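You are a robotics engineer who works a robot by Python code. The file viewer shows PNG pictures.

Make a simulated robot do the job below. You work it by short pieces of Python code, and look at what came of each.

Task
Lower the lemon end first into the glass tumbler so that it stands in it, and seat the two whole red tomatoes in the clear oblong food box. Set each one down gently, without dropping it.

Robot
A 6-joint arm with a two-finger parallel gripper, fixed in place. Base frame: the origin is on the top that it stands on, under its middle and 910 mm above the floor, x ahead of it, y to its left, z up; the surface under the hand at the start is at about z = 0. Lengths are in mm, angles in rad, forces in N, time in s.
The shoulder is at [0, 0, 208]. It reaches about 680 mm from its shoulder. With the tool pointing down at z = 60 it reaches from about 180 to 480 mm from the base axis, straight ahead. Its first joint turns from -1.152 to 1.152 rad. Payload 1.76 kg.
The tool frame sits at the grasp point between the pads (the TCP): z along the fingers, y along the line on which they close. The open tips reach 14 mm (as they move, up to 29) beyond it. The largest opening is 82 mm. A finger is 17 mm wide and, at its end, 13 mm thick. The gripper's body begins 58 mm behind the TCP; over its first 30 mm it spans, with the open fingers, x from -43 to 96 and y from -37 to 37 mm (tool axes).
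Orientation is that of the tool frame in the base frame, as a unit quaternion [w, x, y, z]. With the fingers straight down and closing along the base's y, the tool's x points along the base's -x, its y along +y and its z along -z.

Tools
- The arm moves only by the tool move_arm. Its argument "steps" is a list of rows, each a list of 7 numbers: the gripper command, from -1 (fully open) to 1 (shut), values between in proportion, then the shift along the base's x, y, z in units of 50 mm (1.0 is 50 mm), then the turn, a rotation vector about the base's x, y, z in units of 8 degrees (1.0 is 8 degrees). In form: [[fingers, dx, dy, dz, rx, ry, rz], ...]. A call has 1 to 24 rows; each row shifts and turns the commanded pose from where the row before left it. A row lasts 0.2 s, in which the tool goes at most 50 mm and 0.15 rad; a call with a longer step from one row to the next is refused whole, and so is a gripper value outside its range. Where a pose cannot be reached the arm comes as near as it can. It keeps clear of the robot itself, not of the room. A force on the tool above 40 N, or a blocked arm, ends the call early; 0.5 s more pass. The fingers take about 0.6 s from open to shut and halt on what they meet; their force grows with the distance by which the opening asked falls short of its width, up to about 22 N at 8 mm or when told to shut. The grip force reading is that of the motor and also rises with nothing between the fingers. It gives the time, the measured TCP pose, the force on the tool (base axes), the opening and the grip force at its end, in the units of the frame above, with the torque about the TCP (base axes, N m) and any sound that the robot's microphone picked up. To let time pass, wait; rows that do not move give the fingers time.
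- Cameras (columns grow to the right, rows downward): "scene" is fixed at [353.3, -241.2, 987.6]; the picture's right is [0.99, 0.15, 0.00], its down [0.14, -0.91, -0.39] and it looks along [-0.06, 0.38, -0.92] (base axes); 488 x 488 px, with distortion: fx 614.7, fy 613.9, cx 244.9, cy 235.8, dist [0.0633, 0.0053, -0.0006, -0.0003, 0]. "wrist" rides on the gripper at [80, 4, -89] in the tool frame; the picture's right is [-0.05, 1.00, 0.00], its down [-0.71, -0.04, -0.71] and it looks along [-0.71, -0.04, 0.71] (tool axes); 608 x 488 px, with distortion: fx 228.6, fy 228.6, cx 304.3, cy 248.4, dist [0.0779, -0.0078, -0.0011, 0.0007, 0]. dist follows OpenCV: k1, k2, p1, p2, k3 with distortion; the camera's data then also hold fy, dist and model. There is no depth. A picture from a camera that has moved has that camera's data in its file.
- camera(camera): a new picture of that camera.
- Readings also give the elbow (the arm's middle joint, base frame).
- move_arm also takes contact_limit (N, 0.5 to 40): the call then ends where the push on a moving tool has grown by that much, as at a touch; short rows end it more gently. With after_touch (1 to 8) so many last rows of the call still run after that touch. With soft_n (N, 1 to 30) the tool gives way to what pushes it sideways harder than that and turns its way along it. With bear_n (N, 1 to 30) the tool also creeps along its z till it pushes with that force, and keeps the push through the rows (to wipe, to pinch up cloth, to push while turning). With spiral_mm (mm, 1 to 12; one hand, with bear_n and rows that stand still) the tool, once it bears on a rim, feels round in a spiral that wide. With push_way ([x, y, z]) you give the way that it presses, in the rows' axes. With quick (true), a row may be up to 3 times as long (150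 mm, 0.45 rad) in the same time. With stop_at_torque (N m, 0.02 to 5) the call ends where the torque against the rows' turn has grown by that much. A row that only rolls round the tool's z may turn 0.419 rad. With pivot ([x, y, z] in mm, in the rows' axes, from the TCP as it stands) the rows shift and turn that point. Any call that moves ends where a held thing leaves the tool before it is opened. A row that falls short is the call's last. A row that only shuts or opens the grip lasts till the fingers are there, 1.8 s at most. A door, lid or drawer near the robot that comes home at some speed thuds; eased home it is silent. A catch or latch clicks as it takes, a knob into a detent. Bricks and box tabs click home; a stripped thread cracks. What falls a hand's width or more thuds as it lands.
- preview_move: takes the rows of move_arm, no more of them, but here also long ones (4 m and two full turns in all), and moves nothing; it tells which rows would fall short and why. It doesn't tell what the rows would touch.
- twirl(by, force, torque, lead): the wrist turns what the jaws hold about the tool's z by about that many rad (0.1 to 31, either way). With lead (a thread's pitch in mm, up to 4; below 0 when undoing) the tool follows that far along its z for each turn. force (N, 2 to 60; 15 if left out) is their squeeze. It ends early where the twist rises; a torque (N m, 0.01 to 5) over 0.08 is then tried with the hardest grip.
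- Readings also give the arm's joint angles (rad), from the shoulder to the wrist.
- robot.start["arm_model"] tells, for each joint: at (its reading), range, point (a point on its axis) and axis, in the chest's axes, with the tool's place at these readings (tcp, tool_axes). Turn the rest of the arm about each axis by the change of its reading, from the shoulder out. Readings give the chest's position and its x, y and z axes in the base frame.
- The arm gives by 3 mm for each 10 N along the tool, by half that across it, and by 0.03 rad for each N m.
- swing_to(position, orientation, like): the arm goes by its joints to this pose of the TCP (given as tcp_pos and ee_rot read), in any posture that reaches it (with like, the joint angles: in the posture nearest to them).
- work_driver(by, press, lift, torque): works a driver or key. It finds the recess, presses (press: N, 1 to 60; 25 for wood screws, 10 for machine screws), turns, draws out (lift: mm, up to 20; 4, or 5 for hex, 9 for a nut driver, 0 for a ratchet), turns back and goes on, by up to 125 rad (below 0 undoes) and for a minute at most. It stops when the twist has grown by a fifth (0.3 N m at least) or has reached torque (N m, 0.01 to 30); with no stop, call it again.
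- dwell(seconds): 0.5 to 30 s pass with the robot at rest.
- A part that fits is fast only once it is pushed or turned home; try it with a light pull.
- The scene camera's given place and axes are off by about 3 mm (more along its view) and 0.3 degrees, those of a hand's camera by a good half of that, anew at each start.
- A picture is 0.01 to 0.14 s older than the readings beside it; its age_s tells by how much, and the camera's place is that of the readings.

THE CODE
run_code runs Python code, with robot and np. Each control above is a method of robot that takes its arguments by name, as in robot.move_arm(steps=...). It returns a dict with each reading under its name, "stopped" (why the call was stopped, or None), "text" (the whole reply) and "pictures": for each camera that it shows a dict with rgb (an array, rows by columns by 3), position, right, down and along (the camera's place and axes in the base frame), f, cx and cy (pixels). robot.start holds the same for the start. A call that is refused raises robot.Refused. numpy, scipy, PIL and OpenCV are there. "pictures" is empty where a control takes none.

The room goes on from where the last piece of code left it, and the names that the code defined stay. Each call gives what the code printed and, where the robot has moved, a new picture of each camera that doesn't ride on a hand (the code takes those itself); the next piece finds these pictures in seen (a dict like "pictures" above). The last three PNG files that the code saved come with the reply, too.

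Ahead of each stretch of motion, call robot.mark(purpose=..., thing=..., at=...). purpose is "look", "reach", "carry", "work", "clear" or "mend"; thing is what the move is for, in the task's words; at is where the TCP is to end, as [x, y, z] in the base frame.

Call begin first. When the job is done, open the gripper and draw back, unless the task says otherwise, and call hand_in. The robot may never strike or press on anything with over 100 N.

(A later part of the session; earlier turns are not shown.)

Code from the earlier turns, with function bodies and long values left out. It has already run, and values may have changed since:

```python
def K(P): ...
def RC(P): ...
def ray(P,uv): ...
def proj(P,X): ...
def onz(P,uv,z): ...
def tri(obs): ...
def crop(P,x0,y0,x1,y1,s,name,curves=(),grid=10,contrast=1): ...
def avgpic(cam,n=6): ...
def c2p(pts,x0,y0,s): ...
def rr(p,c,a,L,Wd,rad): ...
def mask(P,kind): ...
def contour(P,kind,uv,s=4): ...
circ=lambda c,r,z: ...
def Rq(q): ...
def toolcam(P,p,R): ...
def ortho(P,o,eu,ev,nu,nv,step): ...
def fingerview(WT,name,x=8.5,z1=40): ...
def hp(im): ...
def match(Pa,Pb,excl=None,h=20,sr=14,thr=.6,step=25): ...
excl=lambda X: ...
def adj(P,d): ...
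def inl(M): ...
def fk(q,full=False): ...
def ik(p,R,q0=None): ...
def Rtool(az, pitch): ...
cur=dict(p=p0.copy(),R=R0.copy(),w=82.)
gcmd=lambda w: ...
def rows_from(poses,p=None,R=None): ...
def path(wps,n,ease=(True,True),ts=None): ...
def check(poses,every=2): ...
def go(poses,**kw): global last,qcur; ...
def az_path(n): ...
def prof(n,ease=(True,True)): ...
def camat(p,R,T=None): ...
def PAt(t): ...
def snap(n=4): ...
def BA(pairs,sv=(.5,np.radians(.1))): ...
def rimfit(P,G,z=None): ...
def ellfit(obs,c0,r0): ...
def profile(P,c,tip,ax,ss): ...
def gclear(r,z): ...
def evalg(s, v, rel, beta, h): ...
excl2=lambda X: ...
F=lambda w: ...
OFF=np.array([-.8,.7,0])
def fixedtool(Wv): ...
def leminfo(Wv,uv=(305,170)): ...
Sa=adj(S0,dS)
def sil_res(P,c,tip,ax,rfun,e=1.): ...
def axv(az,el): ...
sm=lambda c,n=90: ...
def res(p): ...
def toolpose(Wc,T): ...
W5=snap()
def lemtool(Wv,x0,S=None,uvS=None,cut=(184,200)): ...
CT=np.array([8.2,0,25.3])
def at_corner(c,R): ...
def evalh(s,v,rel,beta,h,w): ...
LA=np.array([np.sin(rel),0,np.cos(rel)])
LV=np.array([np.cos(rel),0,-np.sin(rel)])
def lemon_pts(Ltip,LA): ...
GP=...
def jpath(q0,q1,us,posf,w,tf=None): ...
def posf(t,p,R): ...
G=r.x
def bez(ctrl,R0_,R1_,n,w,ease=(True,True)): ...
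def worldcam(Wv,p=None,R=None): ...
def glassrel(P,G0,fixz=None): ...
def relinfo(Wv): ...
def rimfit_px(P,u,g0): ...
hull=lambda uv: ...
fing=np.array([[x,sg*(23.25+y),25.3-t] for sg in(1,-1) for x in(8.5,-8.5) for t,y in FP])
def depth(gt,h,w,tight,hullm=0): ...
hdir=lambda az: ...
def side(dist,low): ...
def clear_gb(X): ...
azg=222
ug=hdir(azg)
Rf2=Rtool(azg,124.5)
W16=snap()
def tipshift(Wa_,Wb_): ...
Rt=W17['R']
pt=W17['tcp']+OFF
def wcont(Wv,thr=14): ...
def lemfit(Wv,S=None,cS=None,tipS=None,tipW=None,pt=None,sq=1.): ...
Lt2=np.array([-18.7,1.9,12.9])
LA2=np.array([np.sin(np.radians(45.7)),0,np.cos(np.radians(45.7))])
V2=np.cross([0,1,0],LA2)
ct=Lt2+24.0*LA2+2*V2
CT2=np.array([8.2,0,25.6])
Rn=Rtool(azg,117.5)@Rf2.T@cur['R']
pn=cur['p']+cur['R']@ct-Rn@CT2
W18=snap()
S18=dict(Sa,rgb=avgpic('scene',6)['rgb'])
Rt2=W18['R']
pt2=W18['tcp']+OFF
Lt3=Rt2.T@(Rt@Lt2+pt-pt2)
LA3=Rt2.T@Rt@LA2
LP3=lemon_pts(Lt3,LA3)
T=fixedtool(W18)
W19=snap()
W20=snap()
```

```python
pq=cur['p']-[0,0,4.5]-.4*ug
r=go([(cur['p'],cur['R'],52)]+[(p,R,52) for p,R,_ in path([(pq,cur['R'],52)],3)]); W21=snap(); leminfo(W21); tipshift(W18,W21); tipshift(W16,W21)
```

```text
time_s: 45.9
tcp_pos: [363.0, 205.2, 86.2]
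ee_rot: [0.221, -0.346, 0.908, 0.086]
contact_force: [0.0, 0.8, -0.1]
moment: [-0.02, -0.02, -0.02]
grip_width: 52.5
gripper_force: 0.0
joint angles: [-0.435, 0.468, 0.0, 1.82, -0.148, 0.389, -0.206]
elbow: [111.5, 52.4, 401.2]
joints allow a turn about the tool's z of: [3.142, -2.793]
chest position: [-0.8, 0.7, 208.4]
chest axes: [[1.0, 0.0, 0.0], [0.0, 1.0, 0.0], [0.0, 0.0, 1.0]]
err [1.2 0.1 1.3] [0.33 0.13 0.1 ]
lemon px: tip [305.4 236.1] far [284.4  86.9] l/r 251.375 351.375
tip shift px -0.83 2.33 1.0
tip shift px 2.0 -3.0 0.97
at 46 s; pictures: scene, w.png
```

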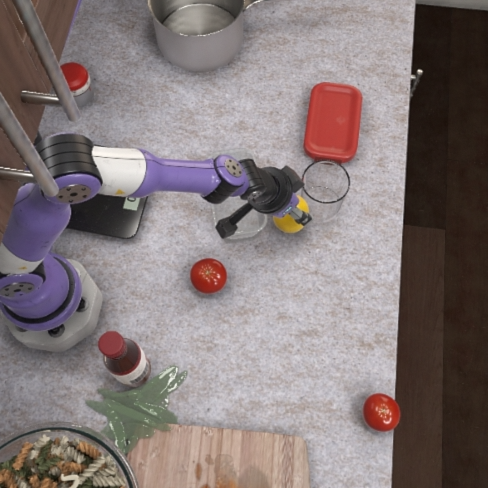

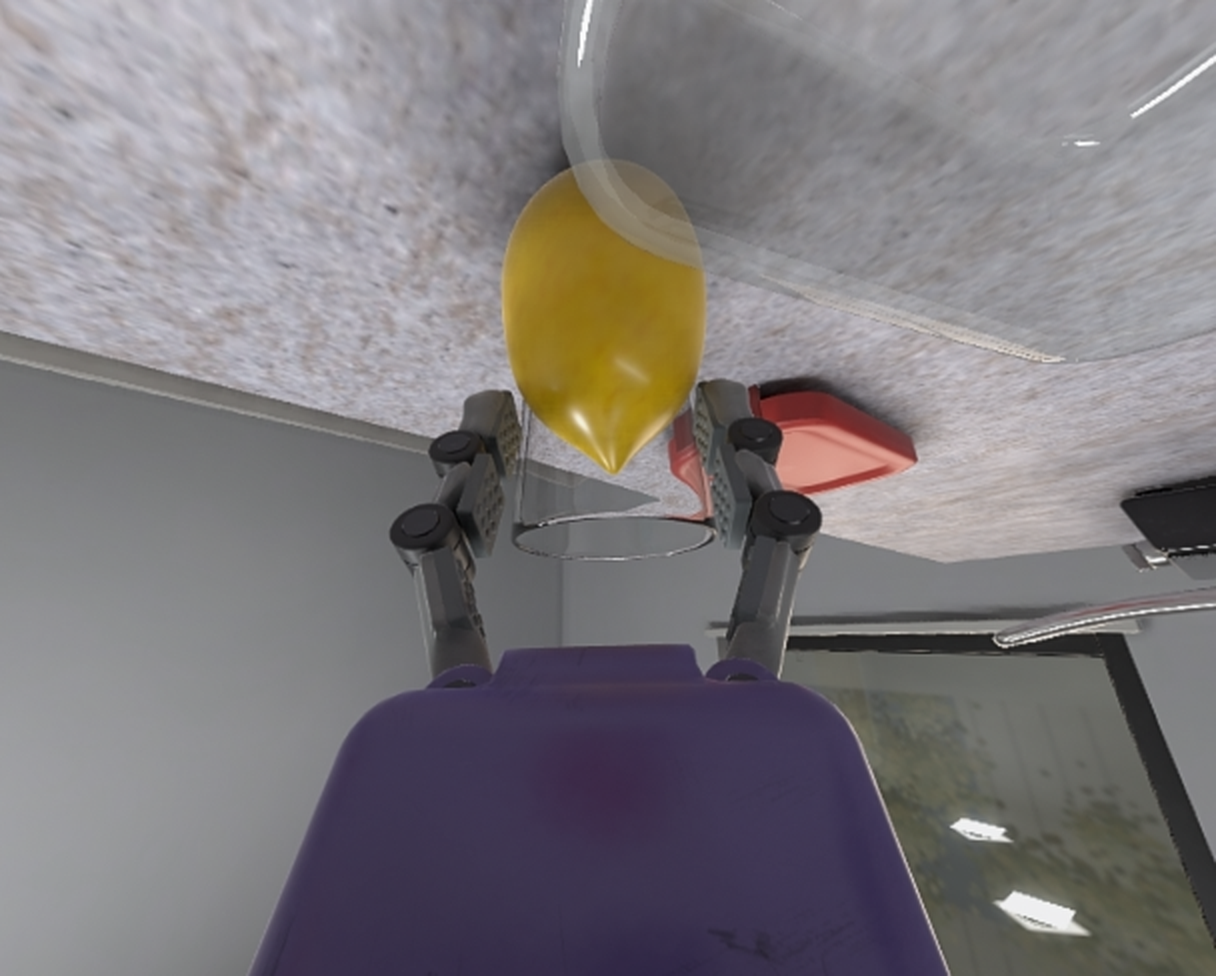

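```python
r=go([(cur['p']-[0,0,.3],cur['R'],w) for w in (48,44,40.2,37,37,37)]); W22=snap(); leminfo(W22); tipshift(W21,W22); tipshift(W16,W22)
r=go([(cur['p']+[0,0,z],cur['R'],37) for z in (.7,1.4,2,2,2,2)]); W23=snap(); leminfo(W23); tipshift(W22,W23); tipshift(W16,W23)
```

```text
time_s: 47.9
tcp_pos: [362.8, 205.0, 86.4]
ee_rot: [0.221, -0.346, 0.908, 0.086]
contact_force: [-1.2, -0.1, 1.9]
mean force: [-0.55, -0.36, 1.62]
moment: [-0.05, 0.03, -0.01]
grip_width: 45.1
gripper_force: 20.2
joint angles: [-0.433, 0.466, 0.0, 1.822, -0.15, 0.389, -0.206]
elbow: [111.5, 52.4, 401.2]
joints allow a turn about the tool's z of: [3.142, -2.793]
chest position: [-0.8, 0.7, 208.4]
chest axes: [[1.0, 0.0, 0.0], [0.0, 1.0, 0.0], [0.0, 0.0, 1.0]]
err [ 1.  -0.1  1.8] [0.33 0.13 0.1 ]
lemon px: tip [303.9 236.1] far [284.6  87.9] l/r 253.875 347.875
tip shift px -1.67 -0.83 0.99
tip shift px 0.33 -3.83 0.99
time_s: 49.2
tcp_pos: [362.1, 204.7, 86.9]
ee_rot: [0.223, -0.345, 0.908, 0.086]
contact_force: [0.7, -1.2, 3.2]
mean force: [-0.39, -0.09, 2.26]
moment: [0.0, 0.04, -0.01]
grip_width: 43.6
gripper_force: 16.6
joint angles: [-0.433, 0.461, 0.0, 1.82, -0.15, 0.394, -0.204]
elbow: [113.4, 50.8, 406.3]
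joints allow a turn about the tool's z of: [3.142, -2.793]
chest position: [-0.8, 0.7, 208.4]
chest axes: [[1.0, 0.0, 0.0], [0.0, 1.0, 0.0], [0.0, 0.0, 1.0]]
err [ 0.3 -0.4  0.3] [ 0.44 -0.06 -0.03]
lemon px: tip [308.6 232.9] far [283.6  83.4] l/r 251.875 346.625
tip shift px 2.33 -3.17 0.96
tip shift px 2.67 -6.83 0.95
at 49 s; pictures: scene, w.png
```

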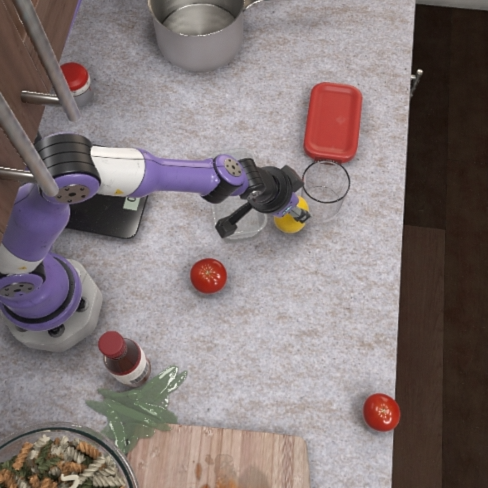

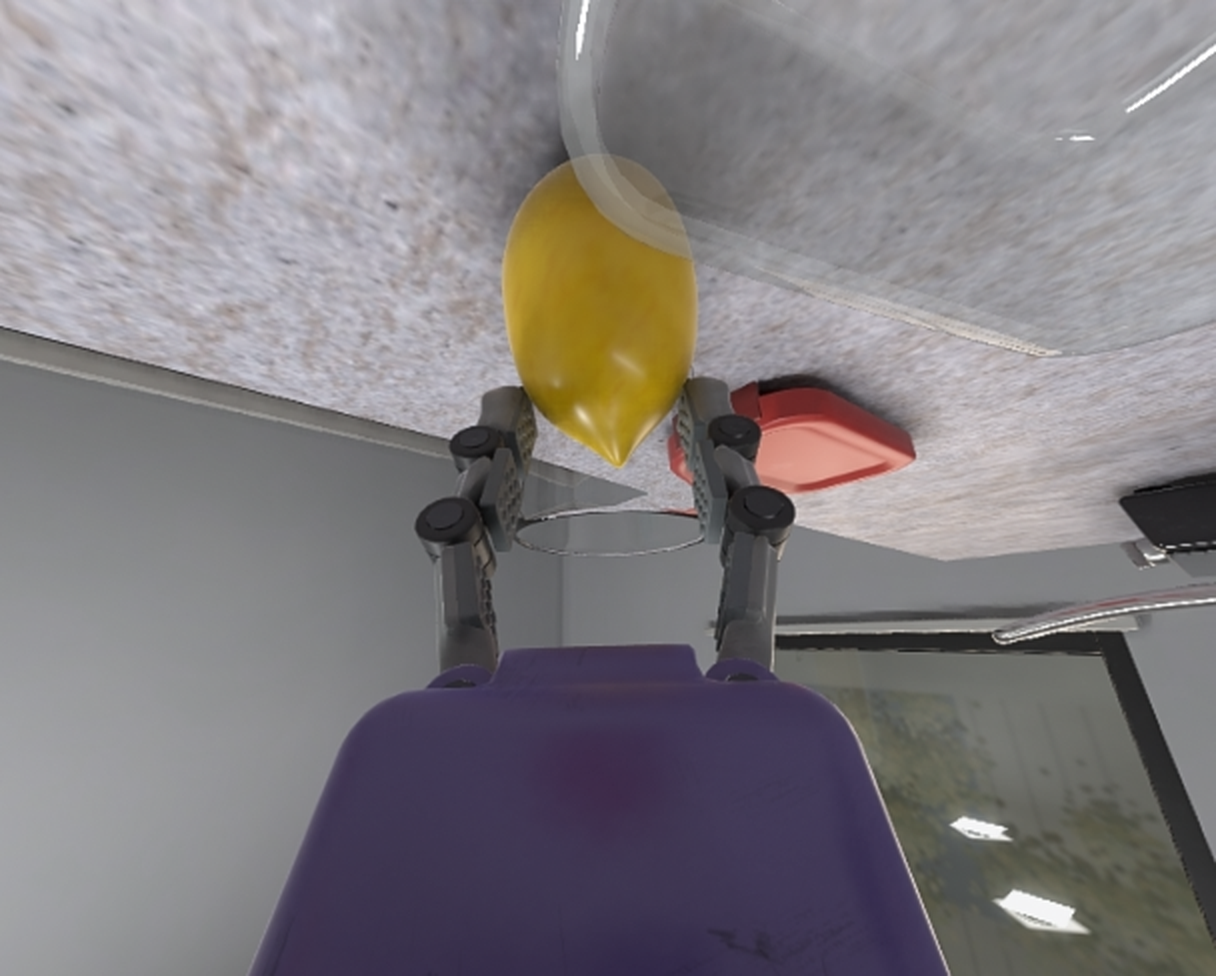

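```python
pq=cur['p']-[0,0,3.35]+.3*ug
r=go([(cur['p'],cur['R'],52.5)]+[(p,R,52.5) for p,R,_ in path([(pq,cur['R'],52.5)],3)]); W24=snap(); leminfo(W24); tipshift(W21,W24); tipshift(W16,W24)
```

```text
time_s: 51.0
tcp_pos: [363.0, 205.1, 82.8]
ee_rot: [0.223, -0.345, 0.908, 0.086]
contact_force: [-0.8, 0.8, 0.1]
moment: [-0.01, -0.02, -0.02]
grip_width: 51.9
gripper_force: 0.4
joint angles: [-0.435, 0.469, 0.0, 1.824, -0.15, 0.38, -0.206]
elbow: [115.4, 54.6, 404.8]
joints allow a turn about the tool's z of: [3.142, -2.793]
chest position: [-0.8, 0.7, 208.4]
chest axes: [[1.0, 0.0, 0.0], [0.0, 1.0, 0.0], [0.0, 0.0, 1.0]]
err [ 1.4  0.2 -0.4] [ 0.44 -0.06 -0.03]
lemon px: tip [315.9 238.4] far [282.4  90.9] l/r 251.625 352.625
tip shift px 5.83 2.5 0.92
tip shift px 7.83 -0.33 0.87
at 51 s; pictures: scene, w.png
```

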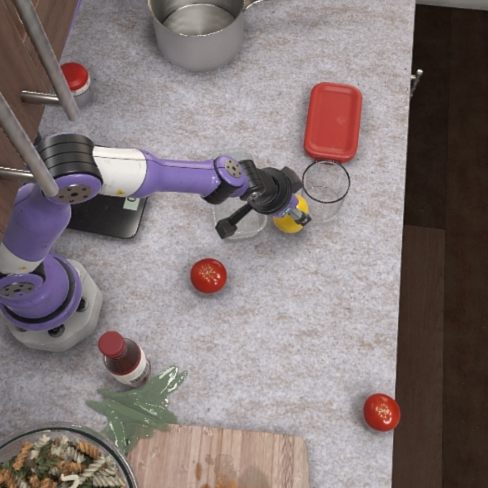

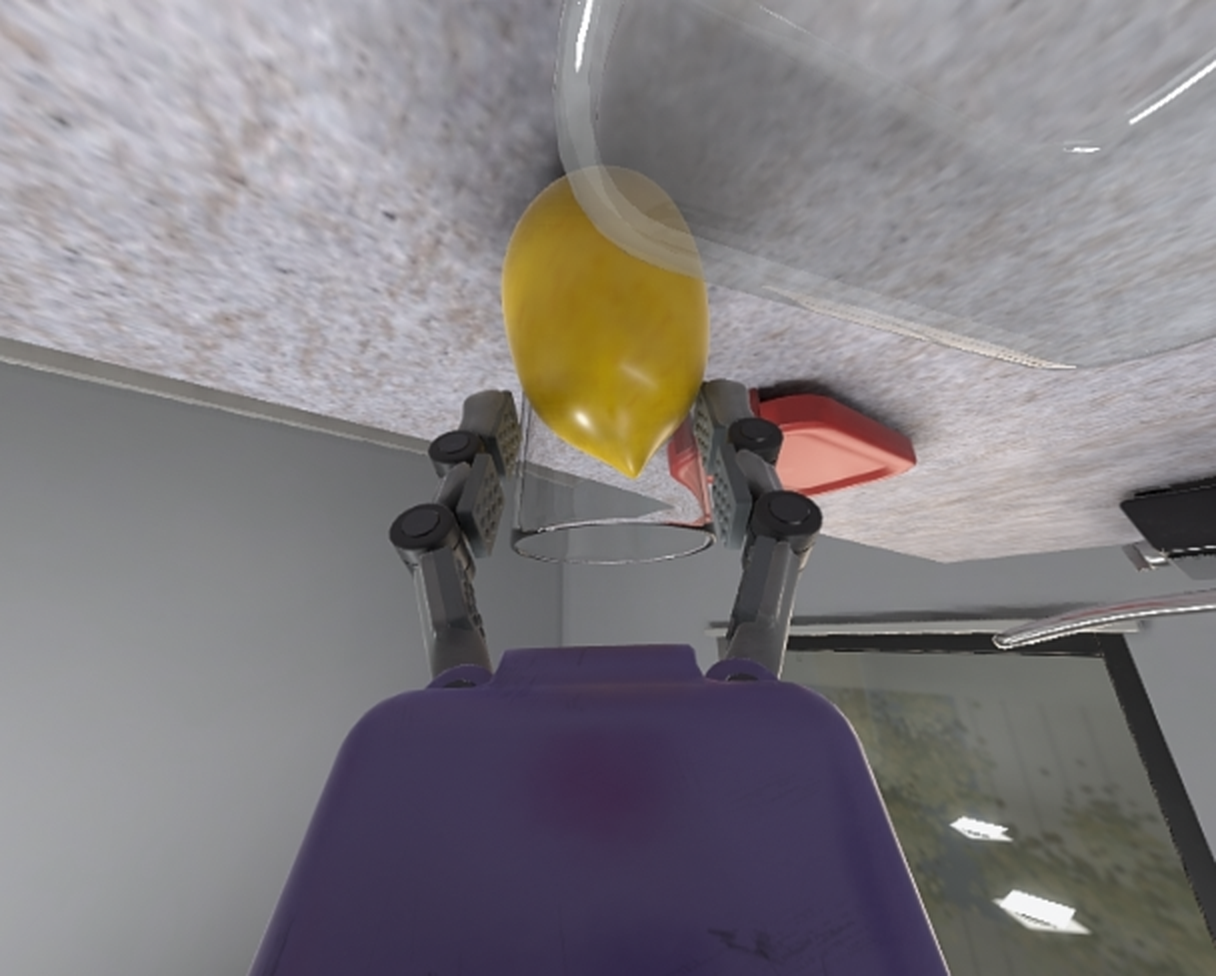

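```python
pq=cur['p']-4.2*cur['R'][:,1]
r=go([(p,R,w) for (p,R,_),w in zip(path([(pq,cur['R'],52.5)],4),(52.5,52.5,49.3,49.3))]); W25=snap(); leminfo(W25); tipshift(W21,W25); tipshift(W16,W25)
S25=dict(Sa,rgb=avgpic('scene',6)['rgb']); Rt2=W25['R']; pt2=W25['tcp']+OFF
c_=wcont(W25,50); tw=c_[c_[:,1].argmax()]; print(tw)
Lt4,LA4=lemfit(W25,tipW=tw); V4=np.cross([0,1,0],LA4); print('corner s,v',(CT-Lt4)@LA4,(CT-Lt4)@V4)
for Wv in (W18,W21,W5):
    c_=wcont(Wv,50); t_,a_=lemfit(Wv,tipW=c_[c_[:,1].argmax()]); print('  s,v',(CT-t_)@a_,(CT-t_)@np.cross([0,1,0],a_))
```

```text
time_s: 52.0
tcp_pos: [364.3, 203.5, 84.2]
ee_rot: [0.221, -0.345, 0.908, 0.086]
contact_force: [0.5, -0.5, 0.9]
moment: [-0.01, 0.01, 0.0]
grip_width: 49.2
gripper_force: 0.1
joint angles: [-0.422, 0.471, 0.0, 1.819, -0.157, 0.387, -0.213]
elbow: [115.1, 51.0, 404.2]
joints allow a turn about the tool's z of: [3.142, -2.793]
chest position: [-0.8, 0.7, 208.4]
chest axes: [[1.0, 0.0, 0.0], [0.0, 1.0, 0.0], [0.0, 0.0, 1.0]]
err [-0.1  1.7  1. ] [ 0.36  0.14 -0.01]
lemon px: tip [305.4 238.9] far [292.9  85.6] l/r 250.875 350.375
tip shift px -0.67 2.5 1.0
tip shift px 1.33 -0.33 0.97
[305.375 239.375]
tip [-7.6  0.8  3.3] axis [ 0.605 -0.005  0.796] rel 37.2 centre [20.8  0.5 40.7] rms 0.5169329762956718
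corner s,v 27.0850136121548 -0.7167646399870868
tip [-4.1  1.7  3.8] axis [ 0.566 -0.008  0.825] rel 34.5 centre [22.5  1.4 42.5] rms 0.5178041894932617
  s,v 24.694105012116225 -2.068260617159723
tip [-5.   1.2  2.7] axis [ 0.575 -0.003  0.818] rel 35.1 centre [22.   1.1 41.2] rms 0.5366647750962024
  s,v 26.04557874009239 -2.1872779590994447
tip [-7.4 -0.5  2.5] axis [0.591 0.008 0.806] rel 36.2 centre [20.4 -0.1 40.4] rms 0.33715677811346995
  s,v 27.607625884710412 -0.9459556618418825
at 52 s; pictures: scene, w.png
```

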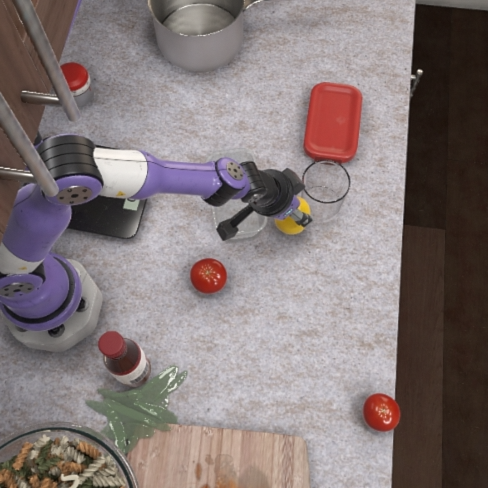

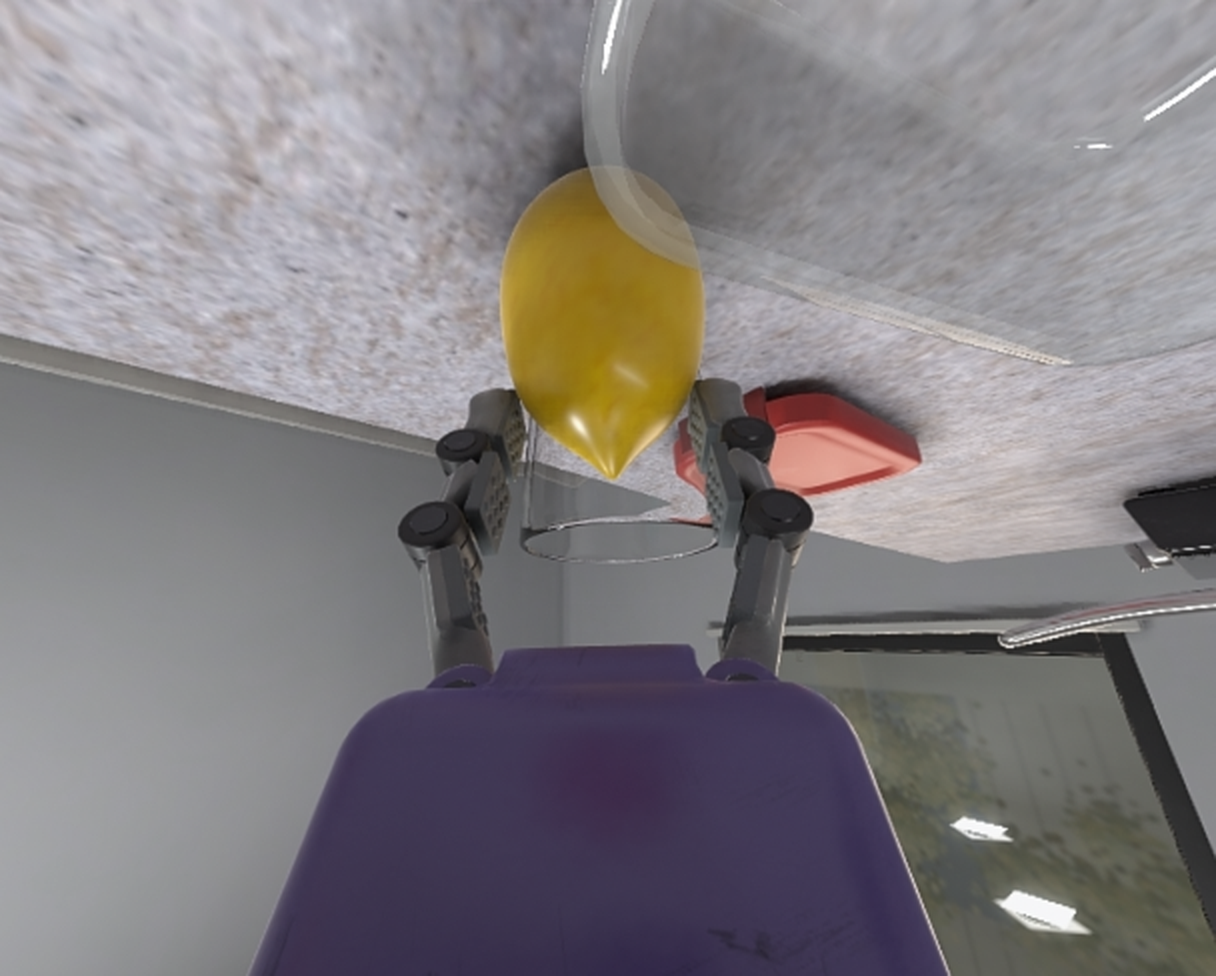

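```python
r=go([(cur['p'],cur['R'],w) for w in (45.5,41.5,37.3,37.3,37.3)]); W26=snap(); leminfo(W26); tipshift(W16,W26)
r=go([(cur['p']+[0,0,z]+.25*z*ug,cur['R'],37.3) for z in (.7,1.5,2.3,3,3,3,3)]); W27=snap(); leminfo(W27); tipshift(W26,W27); tipshift(W16,W27)
```

```text
time_s: 53.3
tcp_pos: [364.4, 201.6, 84.8]
ee_rot: [0.22, -0.347, 0.908, 0.086]
contact_force: [-1.9, 0.7, 3.0]
mean force: [-0.79, 0.76, 2.07]
moment: [0.08, 0.11, -0.01]
grip_width: 45.7
gripper_force: 19.5
joint angles: [-0.422, 0.473, 0.0, 1.812, -0.154, 0.398, -0.213]
elbow: [115.1, 51.0, 404.2]
joints allow a turn about the tool's z of: [3.142, -2.793]
chest position: [-0.8, 0.7, 208.4]
chest axes: [[1.0, 0.0, 0.0], [0.0, 1.0, 0.0], [0.0, 0.0, 1.0]]
err [ 0.  -0.2  1.6] [0.27 0.23 0.21]
lemon px: tip [305.1 237.9] far [293.6  84.4] l/r 253.375 347.375
tip shift px 0.83 -2.33 0.98
time_s: 55.0
tcp_pos: [364.9, 202.3, 88.3]
ee_rot: [0.22, -0.347, 0.908, 0.085]
contact_force: [-0.6, 0.5, 0.0]
mean force: [-0.05, 0.49, 0.69]
moment: [0.0, 0.02, 0.0]
grip_width: 43.5
gripper_force: 13.2
joint angles: [-0.424, 0.464, 0.0, 1.813, -0.152, 0.403, -0.213]
elbow: [112.1, 50.3, 402.8]
joints allow a turn about the tool's z of: [3.142, -2.793]
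chest position: [-0.8, 0.7, 208.4]
chest axes: [[1.0, 0.0, 0.0], [0.0, 1.0, 0.0], [0.0, 0.0, 1.0]]
err [1.1 1.  2.1] [0.16 0.19 0.18]
lemon px: tip [310.6 233.1] far [294.1  80.1] l/r 250.625 345.875
tip shift px 3.0 -3.83 0.95
tip shift px 3.5 -6.17 0.92
at 55 s; pictures: scene, w.png
```

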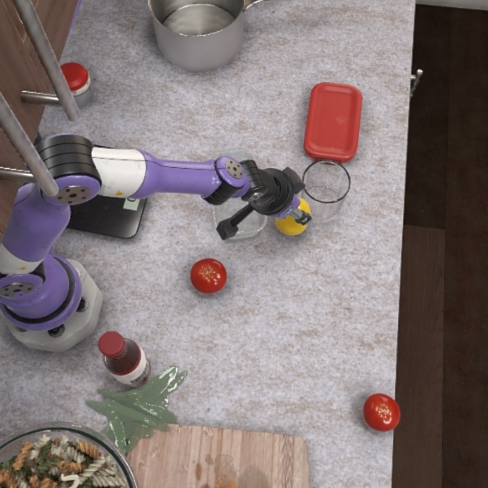

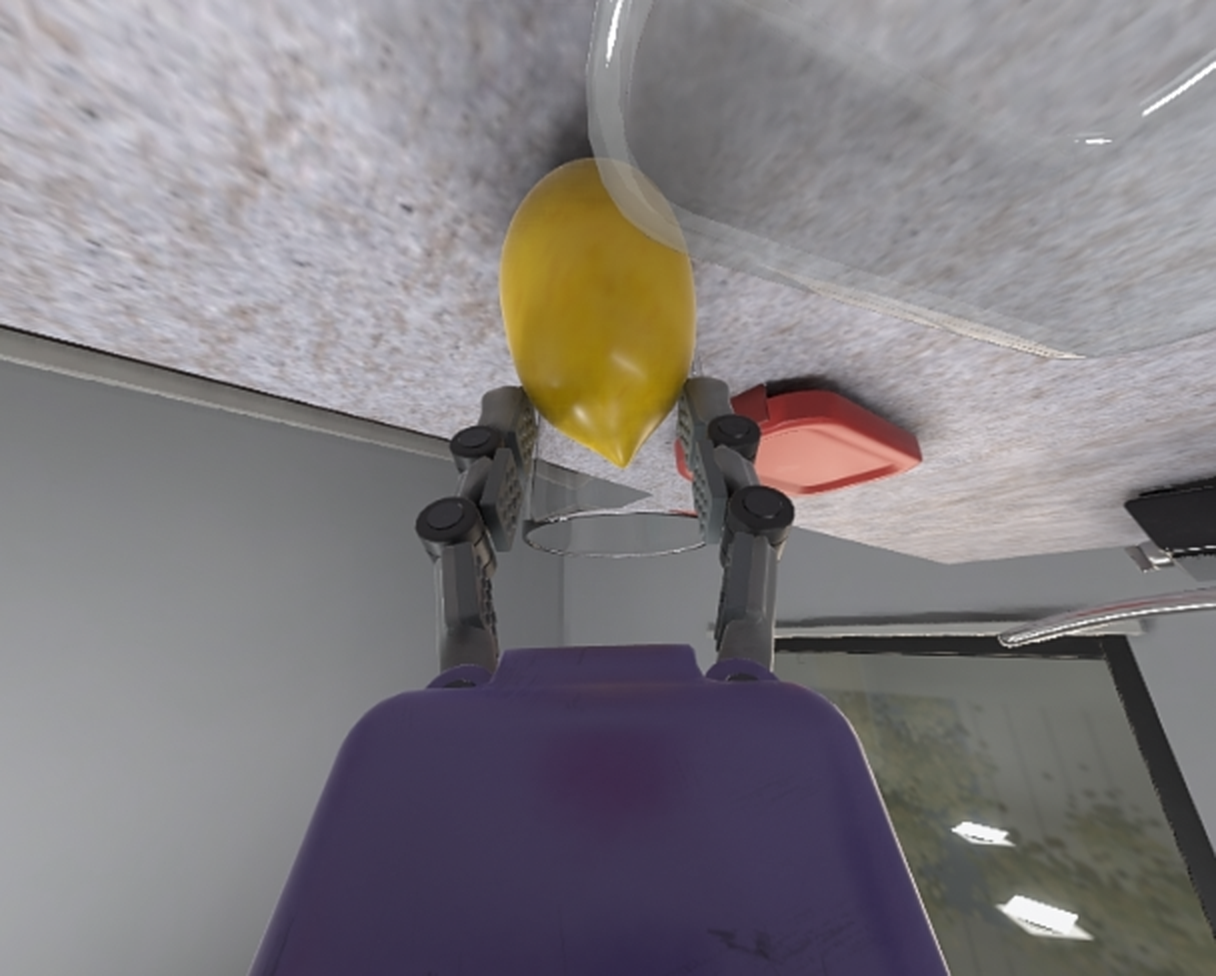

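```python
r=go([(cur['p']+[0,0,z]+.2*z*ug,cur['R'],34.2) for z in (.6,1.2,1.8,2.4,2.4,2.4,2.4)]); W28=snap(); leminfo(W27); leminfo(W28); tipshift(W27,W28)
```

```text
time_s: 56.6
tcp_pos: [363.4, 202.1, 89.4]
ee_rot: [0.22, -0.347, 0.908, 0.085]
contact_force: [-0.2, -0.1, 0.3]
mean force: [-0.01, 0.04, -0.52]
moment: [0.02, 0.0, 0.0]
grip_width: 41.5
gripper_force: 17.4
joint angles: [-0.424, 0.459, 0.0, 1.813, -0.152, 0.408, -0.213]
elbow: [113.7, 51.7, 406.5]
joints allow a turn about the tool's z of: [3.142, -2.793]
chest position: [-0.8, 0.7, 208.4]
chest axes: [[1.0, 0.0, 0.0], [0.0, 1.0, 0.0], [0.0, 0.0, 1.0]]
err [-0.1  1.2  0.8] [0.16 0.19 0.18]
lemon px: tip [310.6 233.1] far [294.1  80.1] l/r 250.625 345.875
lemon px: tip [311.6 229.4] far [294.4  77.1] l/r 249.875 344.875
tip shift px 1.0 -3.33 0.99
at 57 s; pictures: scene, w.png
```

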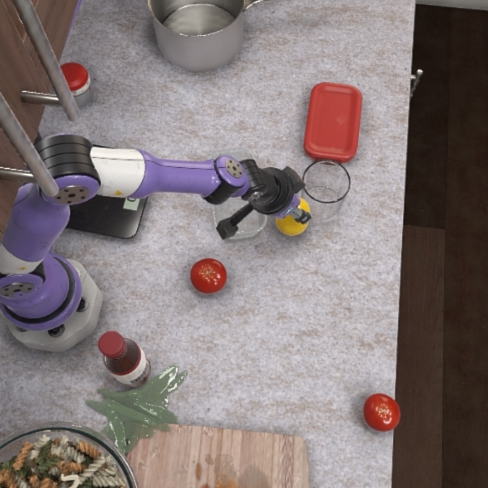

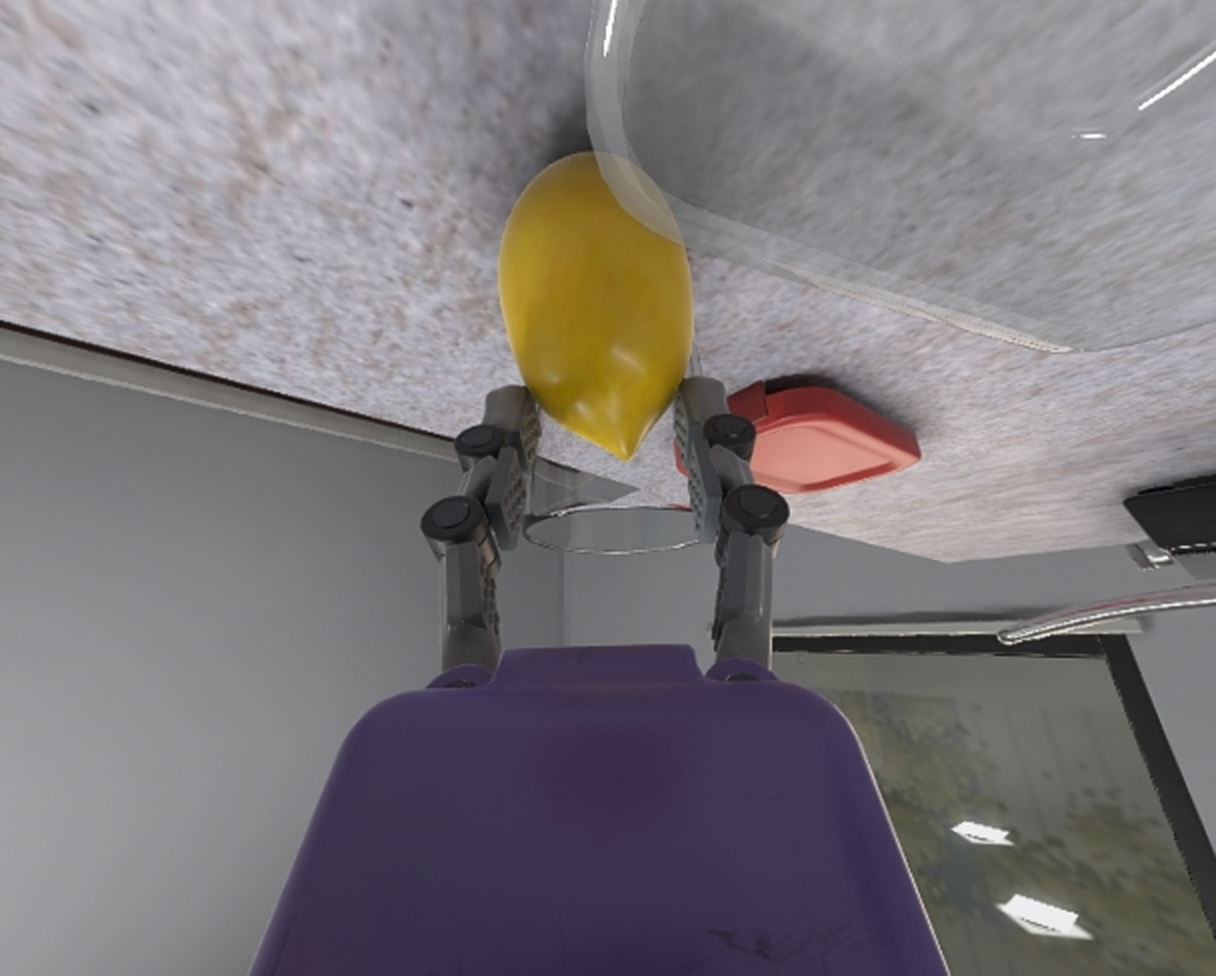

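```python
def frame(A,y=np.array([0,1.,0])):
    A=A/np.linalg.norm(A); V=np.cross(y,A); V/=np.linalg.norm(V); return np.c_[V,np.cross(A,V),A]
A_now=np.array([np.sin(np.radians(40)),-np.tan(np.radians(8.3)),np.cos(np.radians(40))]); A_now/=np.linalg.norm(A_now)
A_new=np.array([np.sin(np.radians(40)),np.tan(np.radians(2.3)),np.cos(np.radians(40))]); A_new/=np.linalg.norm(A_new)
Rn=cur['R']@frame(A_now)@frame(A_new).T
cw=cur['p']+cur['R']@(CT+[0,1.2,0]+5.6*A_now); pn=cw-Rn@CT
PJ=[(cur['p'],cur['R'],47)]+[(p,R,52.5) for p,R,_ in path([(pn,Rn,52.5)],6)]
pv=robot.preview_move(steps=rows_from(PJ))['text']; print(pv,pn-cur['p'],clear_gb((fing+np.sign(fing)*[0,3,0])@Rn.T+pn+OFF),clear_gb(GP@Rn.T+pn+OFF))
if 'every row' in pv:
    r=go(PJ); W29=snap(); leminfo(W29); tipshift(W16,W29)
    c_=wcont(W29,50); t_,a_=lemfit(W29,tipW=c_[c_[:,1].argmax()]); print('  s,v',(CT-t_)@a_,(CT-t_)@np.cross([0,1,0],a_))
```

```text
every row is in reach [-4.24341975  2.79747057 -5.82940636] (19.1, 17.5) (21.0, 18.1)
time_s: 58.7
tcp_pos: [359.0, 204.4, 83.7]
ee_rot: [0.249, -0.385, 0.889, 0.01]
contact_force: [-0.2, 0.9, 0.8]
moment: [0.01, 0.02, -0.02]
grip_width: 53.1
gripper_force: 0.7
joint angles: [-0.545, 0.442, 0.0, 1.878, 0.049, 0.323, -0.3]
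elbow: [102.2, 63.3, 408.3]
joints allow a turn about the tool's z of: [3.316, -2.618]
chest position: [-0.8, 0.7, 208.4]
chest axes: [[1.0, 0.0, 0.0], [0.0, 1.0, 0.0], [0.0, 0.0, 1.0]]
err [-0.2  0.7  0.9] [0.42 0.26 0.4 ]
lemon px: tip [317.1 237.9] far [297.6  88.1] l/r 256.375 354.875
tip shift px 10.0 -1.67 0.87
tip [-11.2   7.5   7.6] axis [ 0.642 -0.089  0.762] rel 40.1 centre [19.   3.3 43.4] rms 0.5297352654115289
  s,v 26.55013838090573 3.4312748906658705
at 59 s; pictures: scene, w.png
```

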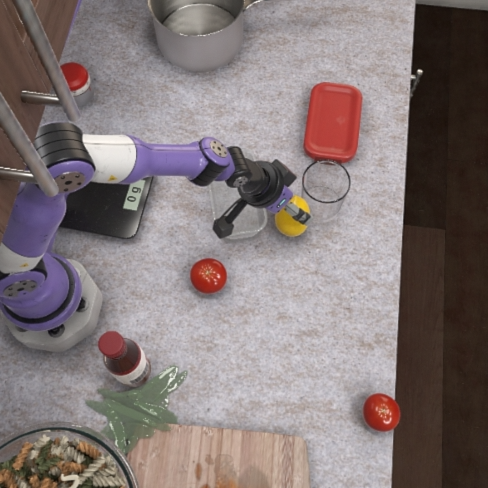

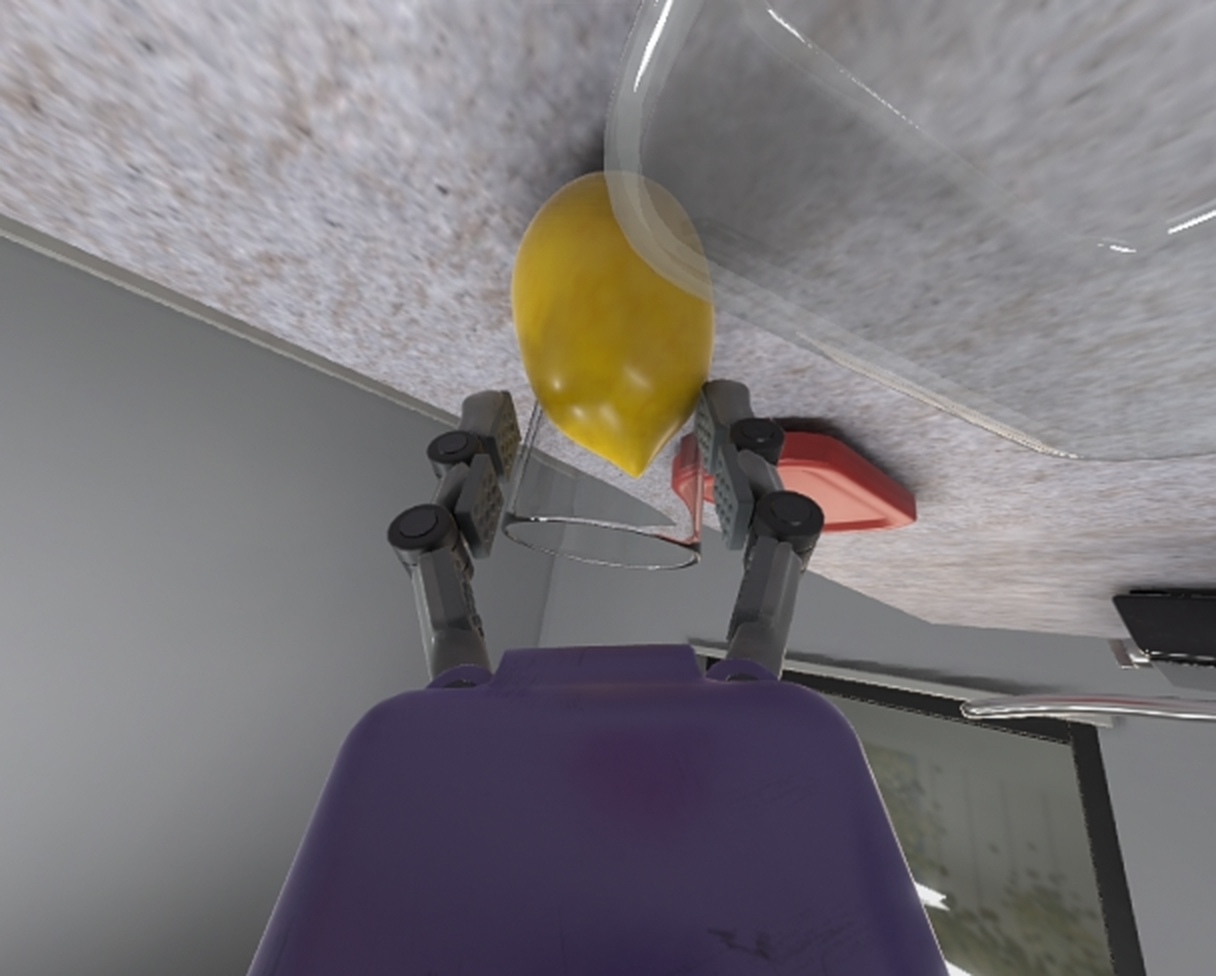

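```python
pq=cur['p']+cur['R']@(np.array([0,-2.3,0])-2.2*LV+.2*LA)
r=go([(p,R,w) for (p,R,_),w in zip(path([(pq,cur['R'],52.5)],4),(52.5,52.5,49.3,49.3))]); W30=snap(); leminfo(W30); tipshift(W16,W30)
c_=wcont(W30,50); t_,a_=lemfit(W30,tipW=c_[c_[:,1].argmax()]); print('  s,v',(CT-t_)@a_,(CT-t_)@np.cross([0,1,0],a_))
```

```text
time_s: 59.6
tcp_pos: [363.1, 204.2, 84.3]
ee_rot: [0.247, -0.387, 0.889, 0.007]
contact_force: [-1.3, 0.6, 1.6]
moment: [0.01, 0.0, 0.01]
grip_width: 49.0
gripper_force: 0.7
joint angles: [-0.545, 0.456, 0.0, 1.855, 0.054, 0.335, -0.307]
elbow: [104.9, 64.7, 404.0]
joints allow a turn about the tool's z of: [3.316, -2.618]
chest position: [-0.8, 0.7, 208.4]
chest axes: [[1.0, 0.0, 0.0], [0.0, 1.0, 0.0], [0.0, 0.0, 1.0]]
err [0.7 0.7 1.8] [-0.03  0.33  0.52]
lemon px: tip [311.4 236.1] far [300.6  80.1] l/r 251.625 351.875
tip shift px 6.17 -3.17 0.93
tip [-10.7   4.5   8.6] axis [ 0.685 -0.072  0.725] rel 43.4 centre [21.5  1.2 42.7] rms 0.5904377062333866
  s,v 25.34484703954392 2.2312387732519685
at 60 s; pictures: scene, w.png
```

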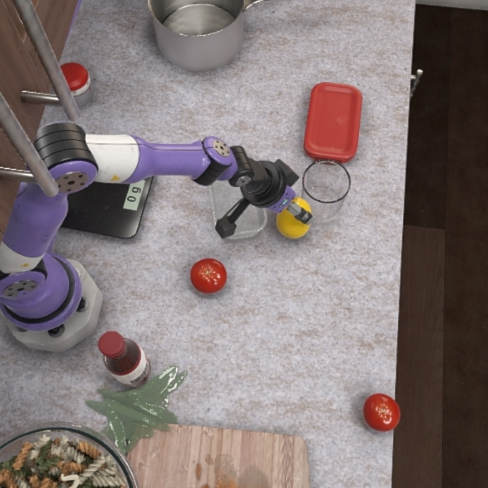

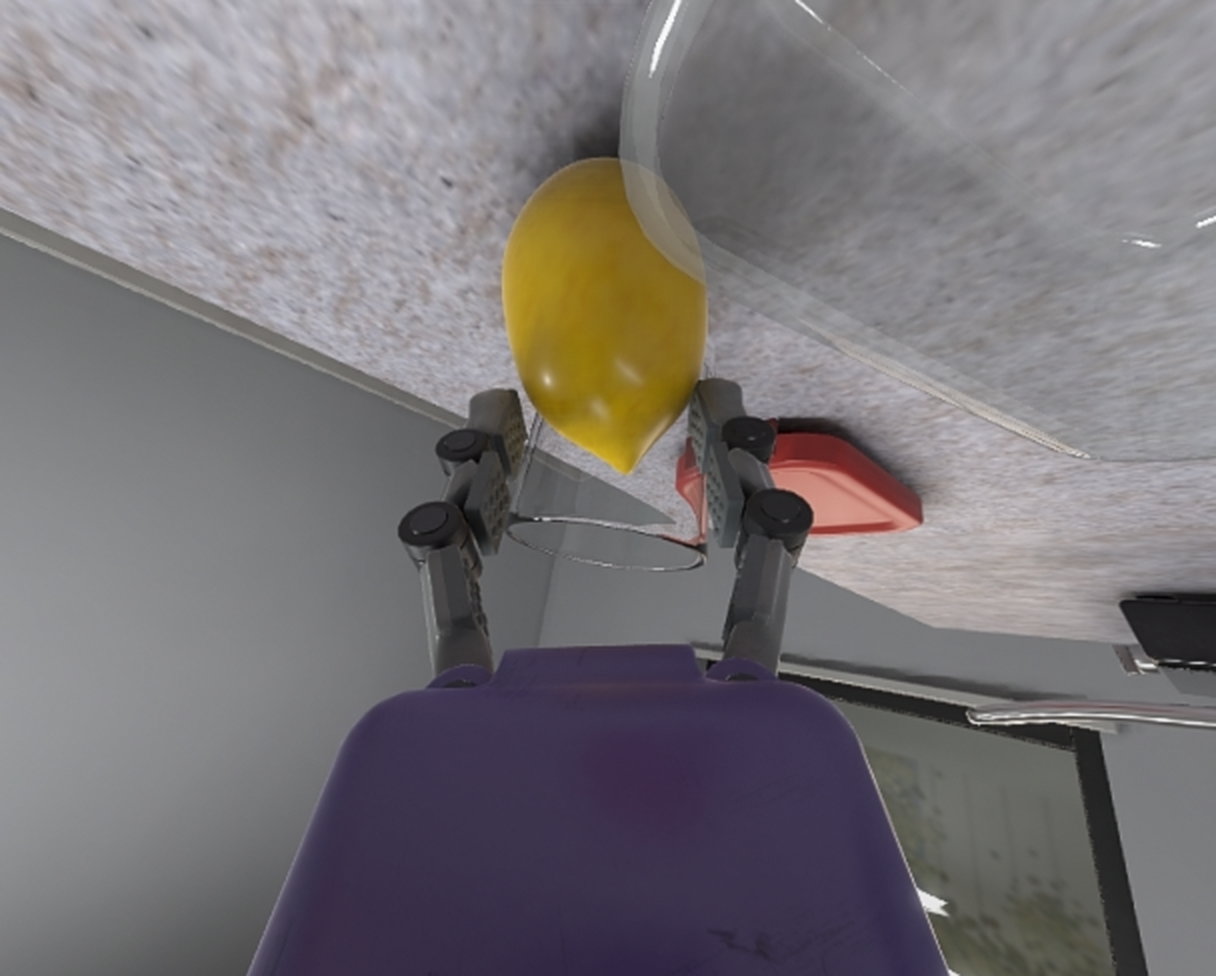

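```python
def align(t_,a_,s,v,relf,ay,yoff):
    A_new=np.array([np.sin(np.radians(relf)),ay,np.cos(np.radians(relf))]); A_new/=np.linalg.norm(A_new)
    Rn=cur['R']@frame(a_)@frame(A_new).T
    cw=cur['p']+cur['R']@(t_+s*a_+v*frame(a_)[:,0]); return cw-Rn@(CT+[0,yoff,0]),Rn
pn,Rn=align(t_,a_,27.8,-.3,38.5,.05,1.8)
PJ=[(p,R,w) for (p,R,_),w in zip(path([(pn,Rn,52.5)],6),(49.3,49.3,52.4,52.4,52.4,52.4))]
pv=robot.preview_move(steps=rows_from(PJ))['text']; print(pv,pn-cur['p'],clear_gb((fing+np.sign(fing)*[0,3,0])@Rn.T+pn+OFF),clear_gb(GP@Rn.T+pn+OFF))
if 'every row' in pv and min(clear_gb(GP@Rn.T+pn+OFF))>6:
    r=go(PJ); W31=snap(); leminfo(W31); tipshift(W16,W31)
    c_=wcont(W31,50); t_,a_=lemfit(W31,tipW=c_[c_[:,1].argmax()]); print('  s,v',(CT-t_)@a_,(CT-t_)@np.cross([0,1,0],a_))
```

```text
every row is in reach [ 0.63872729  5.03739155 -3.59203975] (15.0, 17.7) (16.8, 18.6)
time_s: 61.1
tcp_pos: [363.8, 210.3, 78.2]
ee_rot: [0.228, -0.407, 0.883, -0.058]
contact_force: [-1.2, 0.0, 0.5]
moment: [-0.02, 0.02, -0.02]
grip_width: 52.1
gripper_force: 0.4
joint angles: [-0.648, 0.511, 0.0, 1.778, 0.227, 0.412, -0.354]
elbow: [106.3, 82.2, 396.4]
joints allow a turn about the tool's z of: [3.316, -2.618]
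chest position: [-0.8, 0.7, 208.4]
chest axes: [[1.0, 0.0, 0.0], [0.0, 1.0, 0.0], [0.0, 0.0, 1.0]]
err [ 0.8  1.8 -0.7] [0.37 0.28 0.2 ]
lemon px: tip [309.1 240.4] far [307.6  84.6] l/r 253.375 354.875
tip shift px 5.0 1.0 0.97
tip [-9.9  3.   4.4] axis [ 0.658 -0.018  0.753] rel 41.1 centre [21.   2.1 39.8] rms 0.4639641967848666
  s,v 27.6640851991229 -0.08814962933875305
at 61 s; pictures: scene, w.png
```

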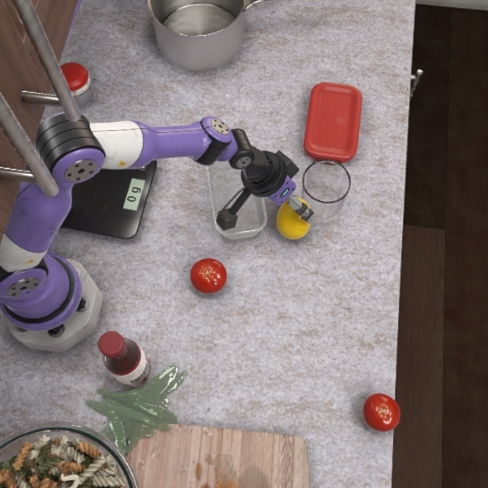

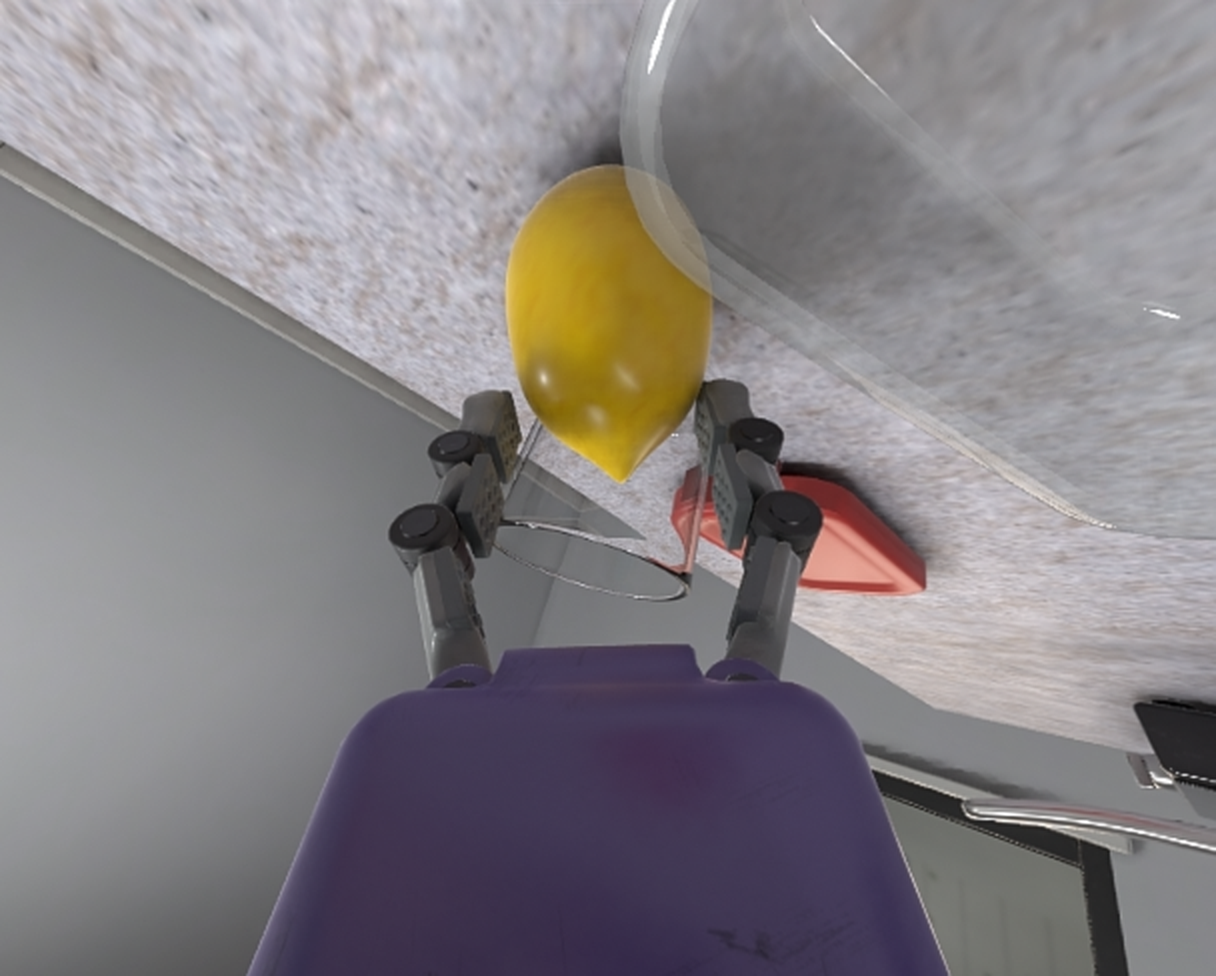

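```python
pq=cur['p']+cur['R']@(.7*LA)
r=go([(pq,cur['R'],w) for w in (52.4,49,45.5,41.8,38,38,38)]); W32=snap(); leminfo(W32); tipshift(W16,W32)
dl=-cur['R']@LA*.5+np.array([0,0,.5])+.3*ug
r=go([(cur['p']+z*dl,cur['R'],38) for z in (.7,1.5,2.3,3,3,3,3)]); W33=snap(); leminfo(W33); tipshift(W32,W33); tipshift(W16,W33)
```

```text
time_s: 62.6
tcp_pos: [363.2, 209.8, 79.1]
ee_rot: [0.228, -0.406, 0.883, -0.058]
contact_force: [-1.4, -0.4, 2.9]
mean force: [-0.62, -0.1, 2.12]
moment: [0.01, 0.04, -0.02]
grip_width: 45.3
gripper_force: 17.4
joint angles: [-0.648, 0.51, 0.0, 1.78, 0.227, 0.412, -0.353]
elbow: [106.3, 82.2, 396.4]
joints allow a turn about the tool's z of: [3.316, -2.618]
chest position: [-0.8, 0.7, 208.4]
chest axes: [[1.0, 0.0, 0.0], [0.0, 1.0, 0.0], [0.0, 0.0, 1.0]]
err [0.2 1.6 0.8] [0.4  0.28 0.1 ]
lemon px: tip [305.9 238.6] far [301.9  82.4] l/r 252.625 348.625
tip shift px 1.0 -1.67 0.98
time_s: 64.4
tcp_pos: [363.7, 210.6, 82.1]
ee_rot: [0.228, -0.41, 0.881, -0.057]
contact_force: [-0.6, -0.1, -0.8]
mean force: [0.19, 0.07, -0.18]
moment: [0.01, -0.05, -0.01]
grip_width: 43.5
gripper_force: 13.2
joint angles: [-0.646, 0.501, 0.0, 1.78, 0.223, 0.419, -0.361]
elbow: [108.0, 80.4, 398.5]
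joints allow a turn about the tool's z of: [3.316, -2.618]
chest position: [-0.8, 0.7, 208.4]
chest axes: [[1.0, 0.0, 0.0], [0.0, 1.0, 0.0], [0.0, 0.0, 1.0]]
err [1.3 2.4 1. ] [0.38 0.3  0.62]
lemon px: tip [311.1 232.9] far [295.9  79.4] l/r 248.875 346.375
tip shift px 3.5 -4.67 0.94
tip shift px 4.17 -6.67 0.9
at 64 s; pictures: scene, w.png
```

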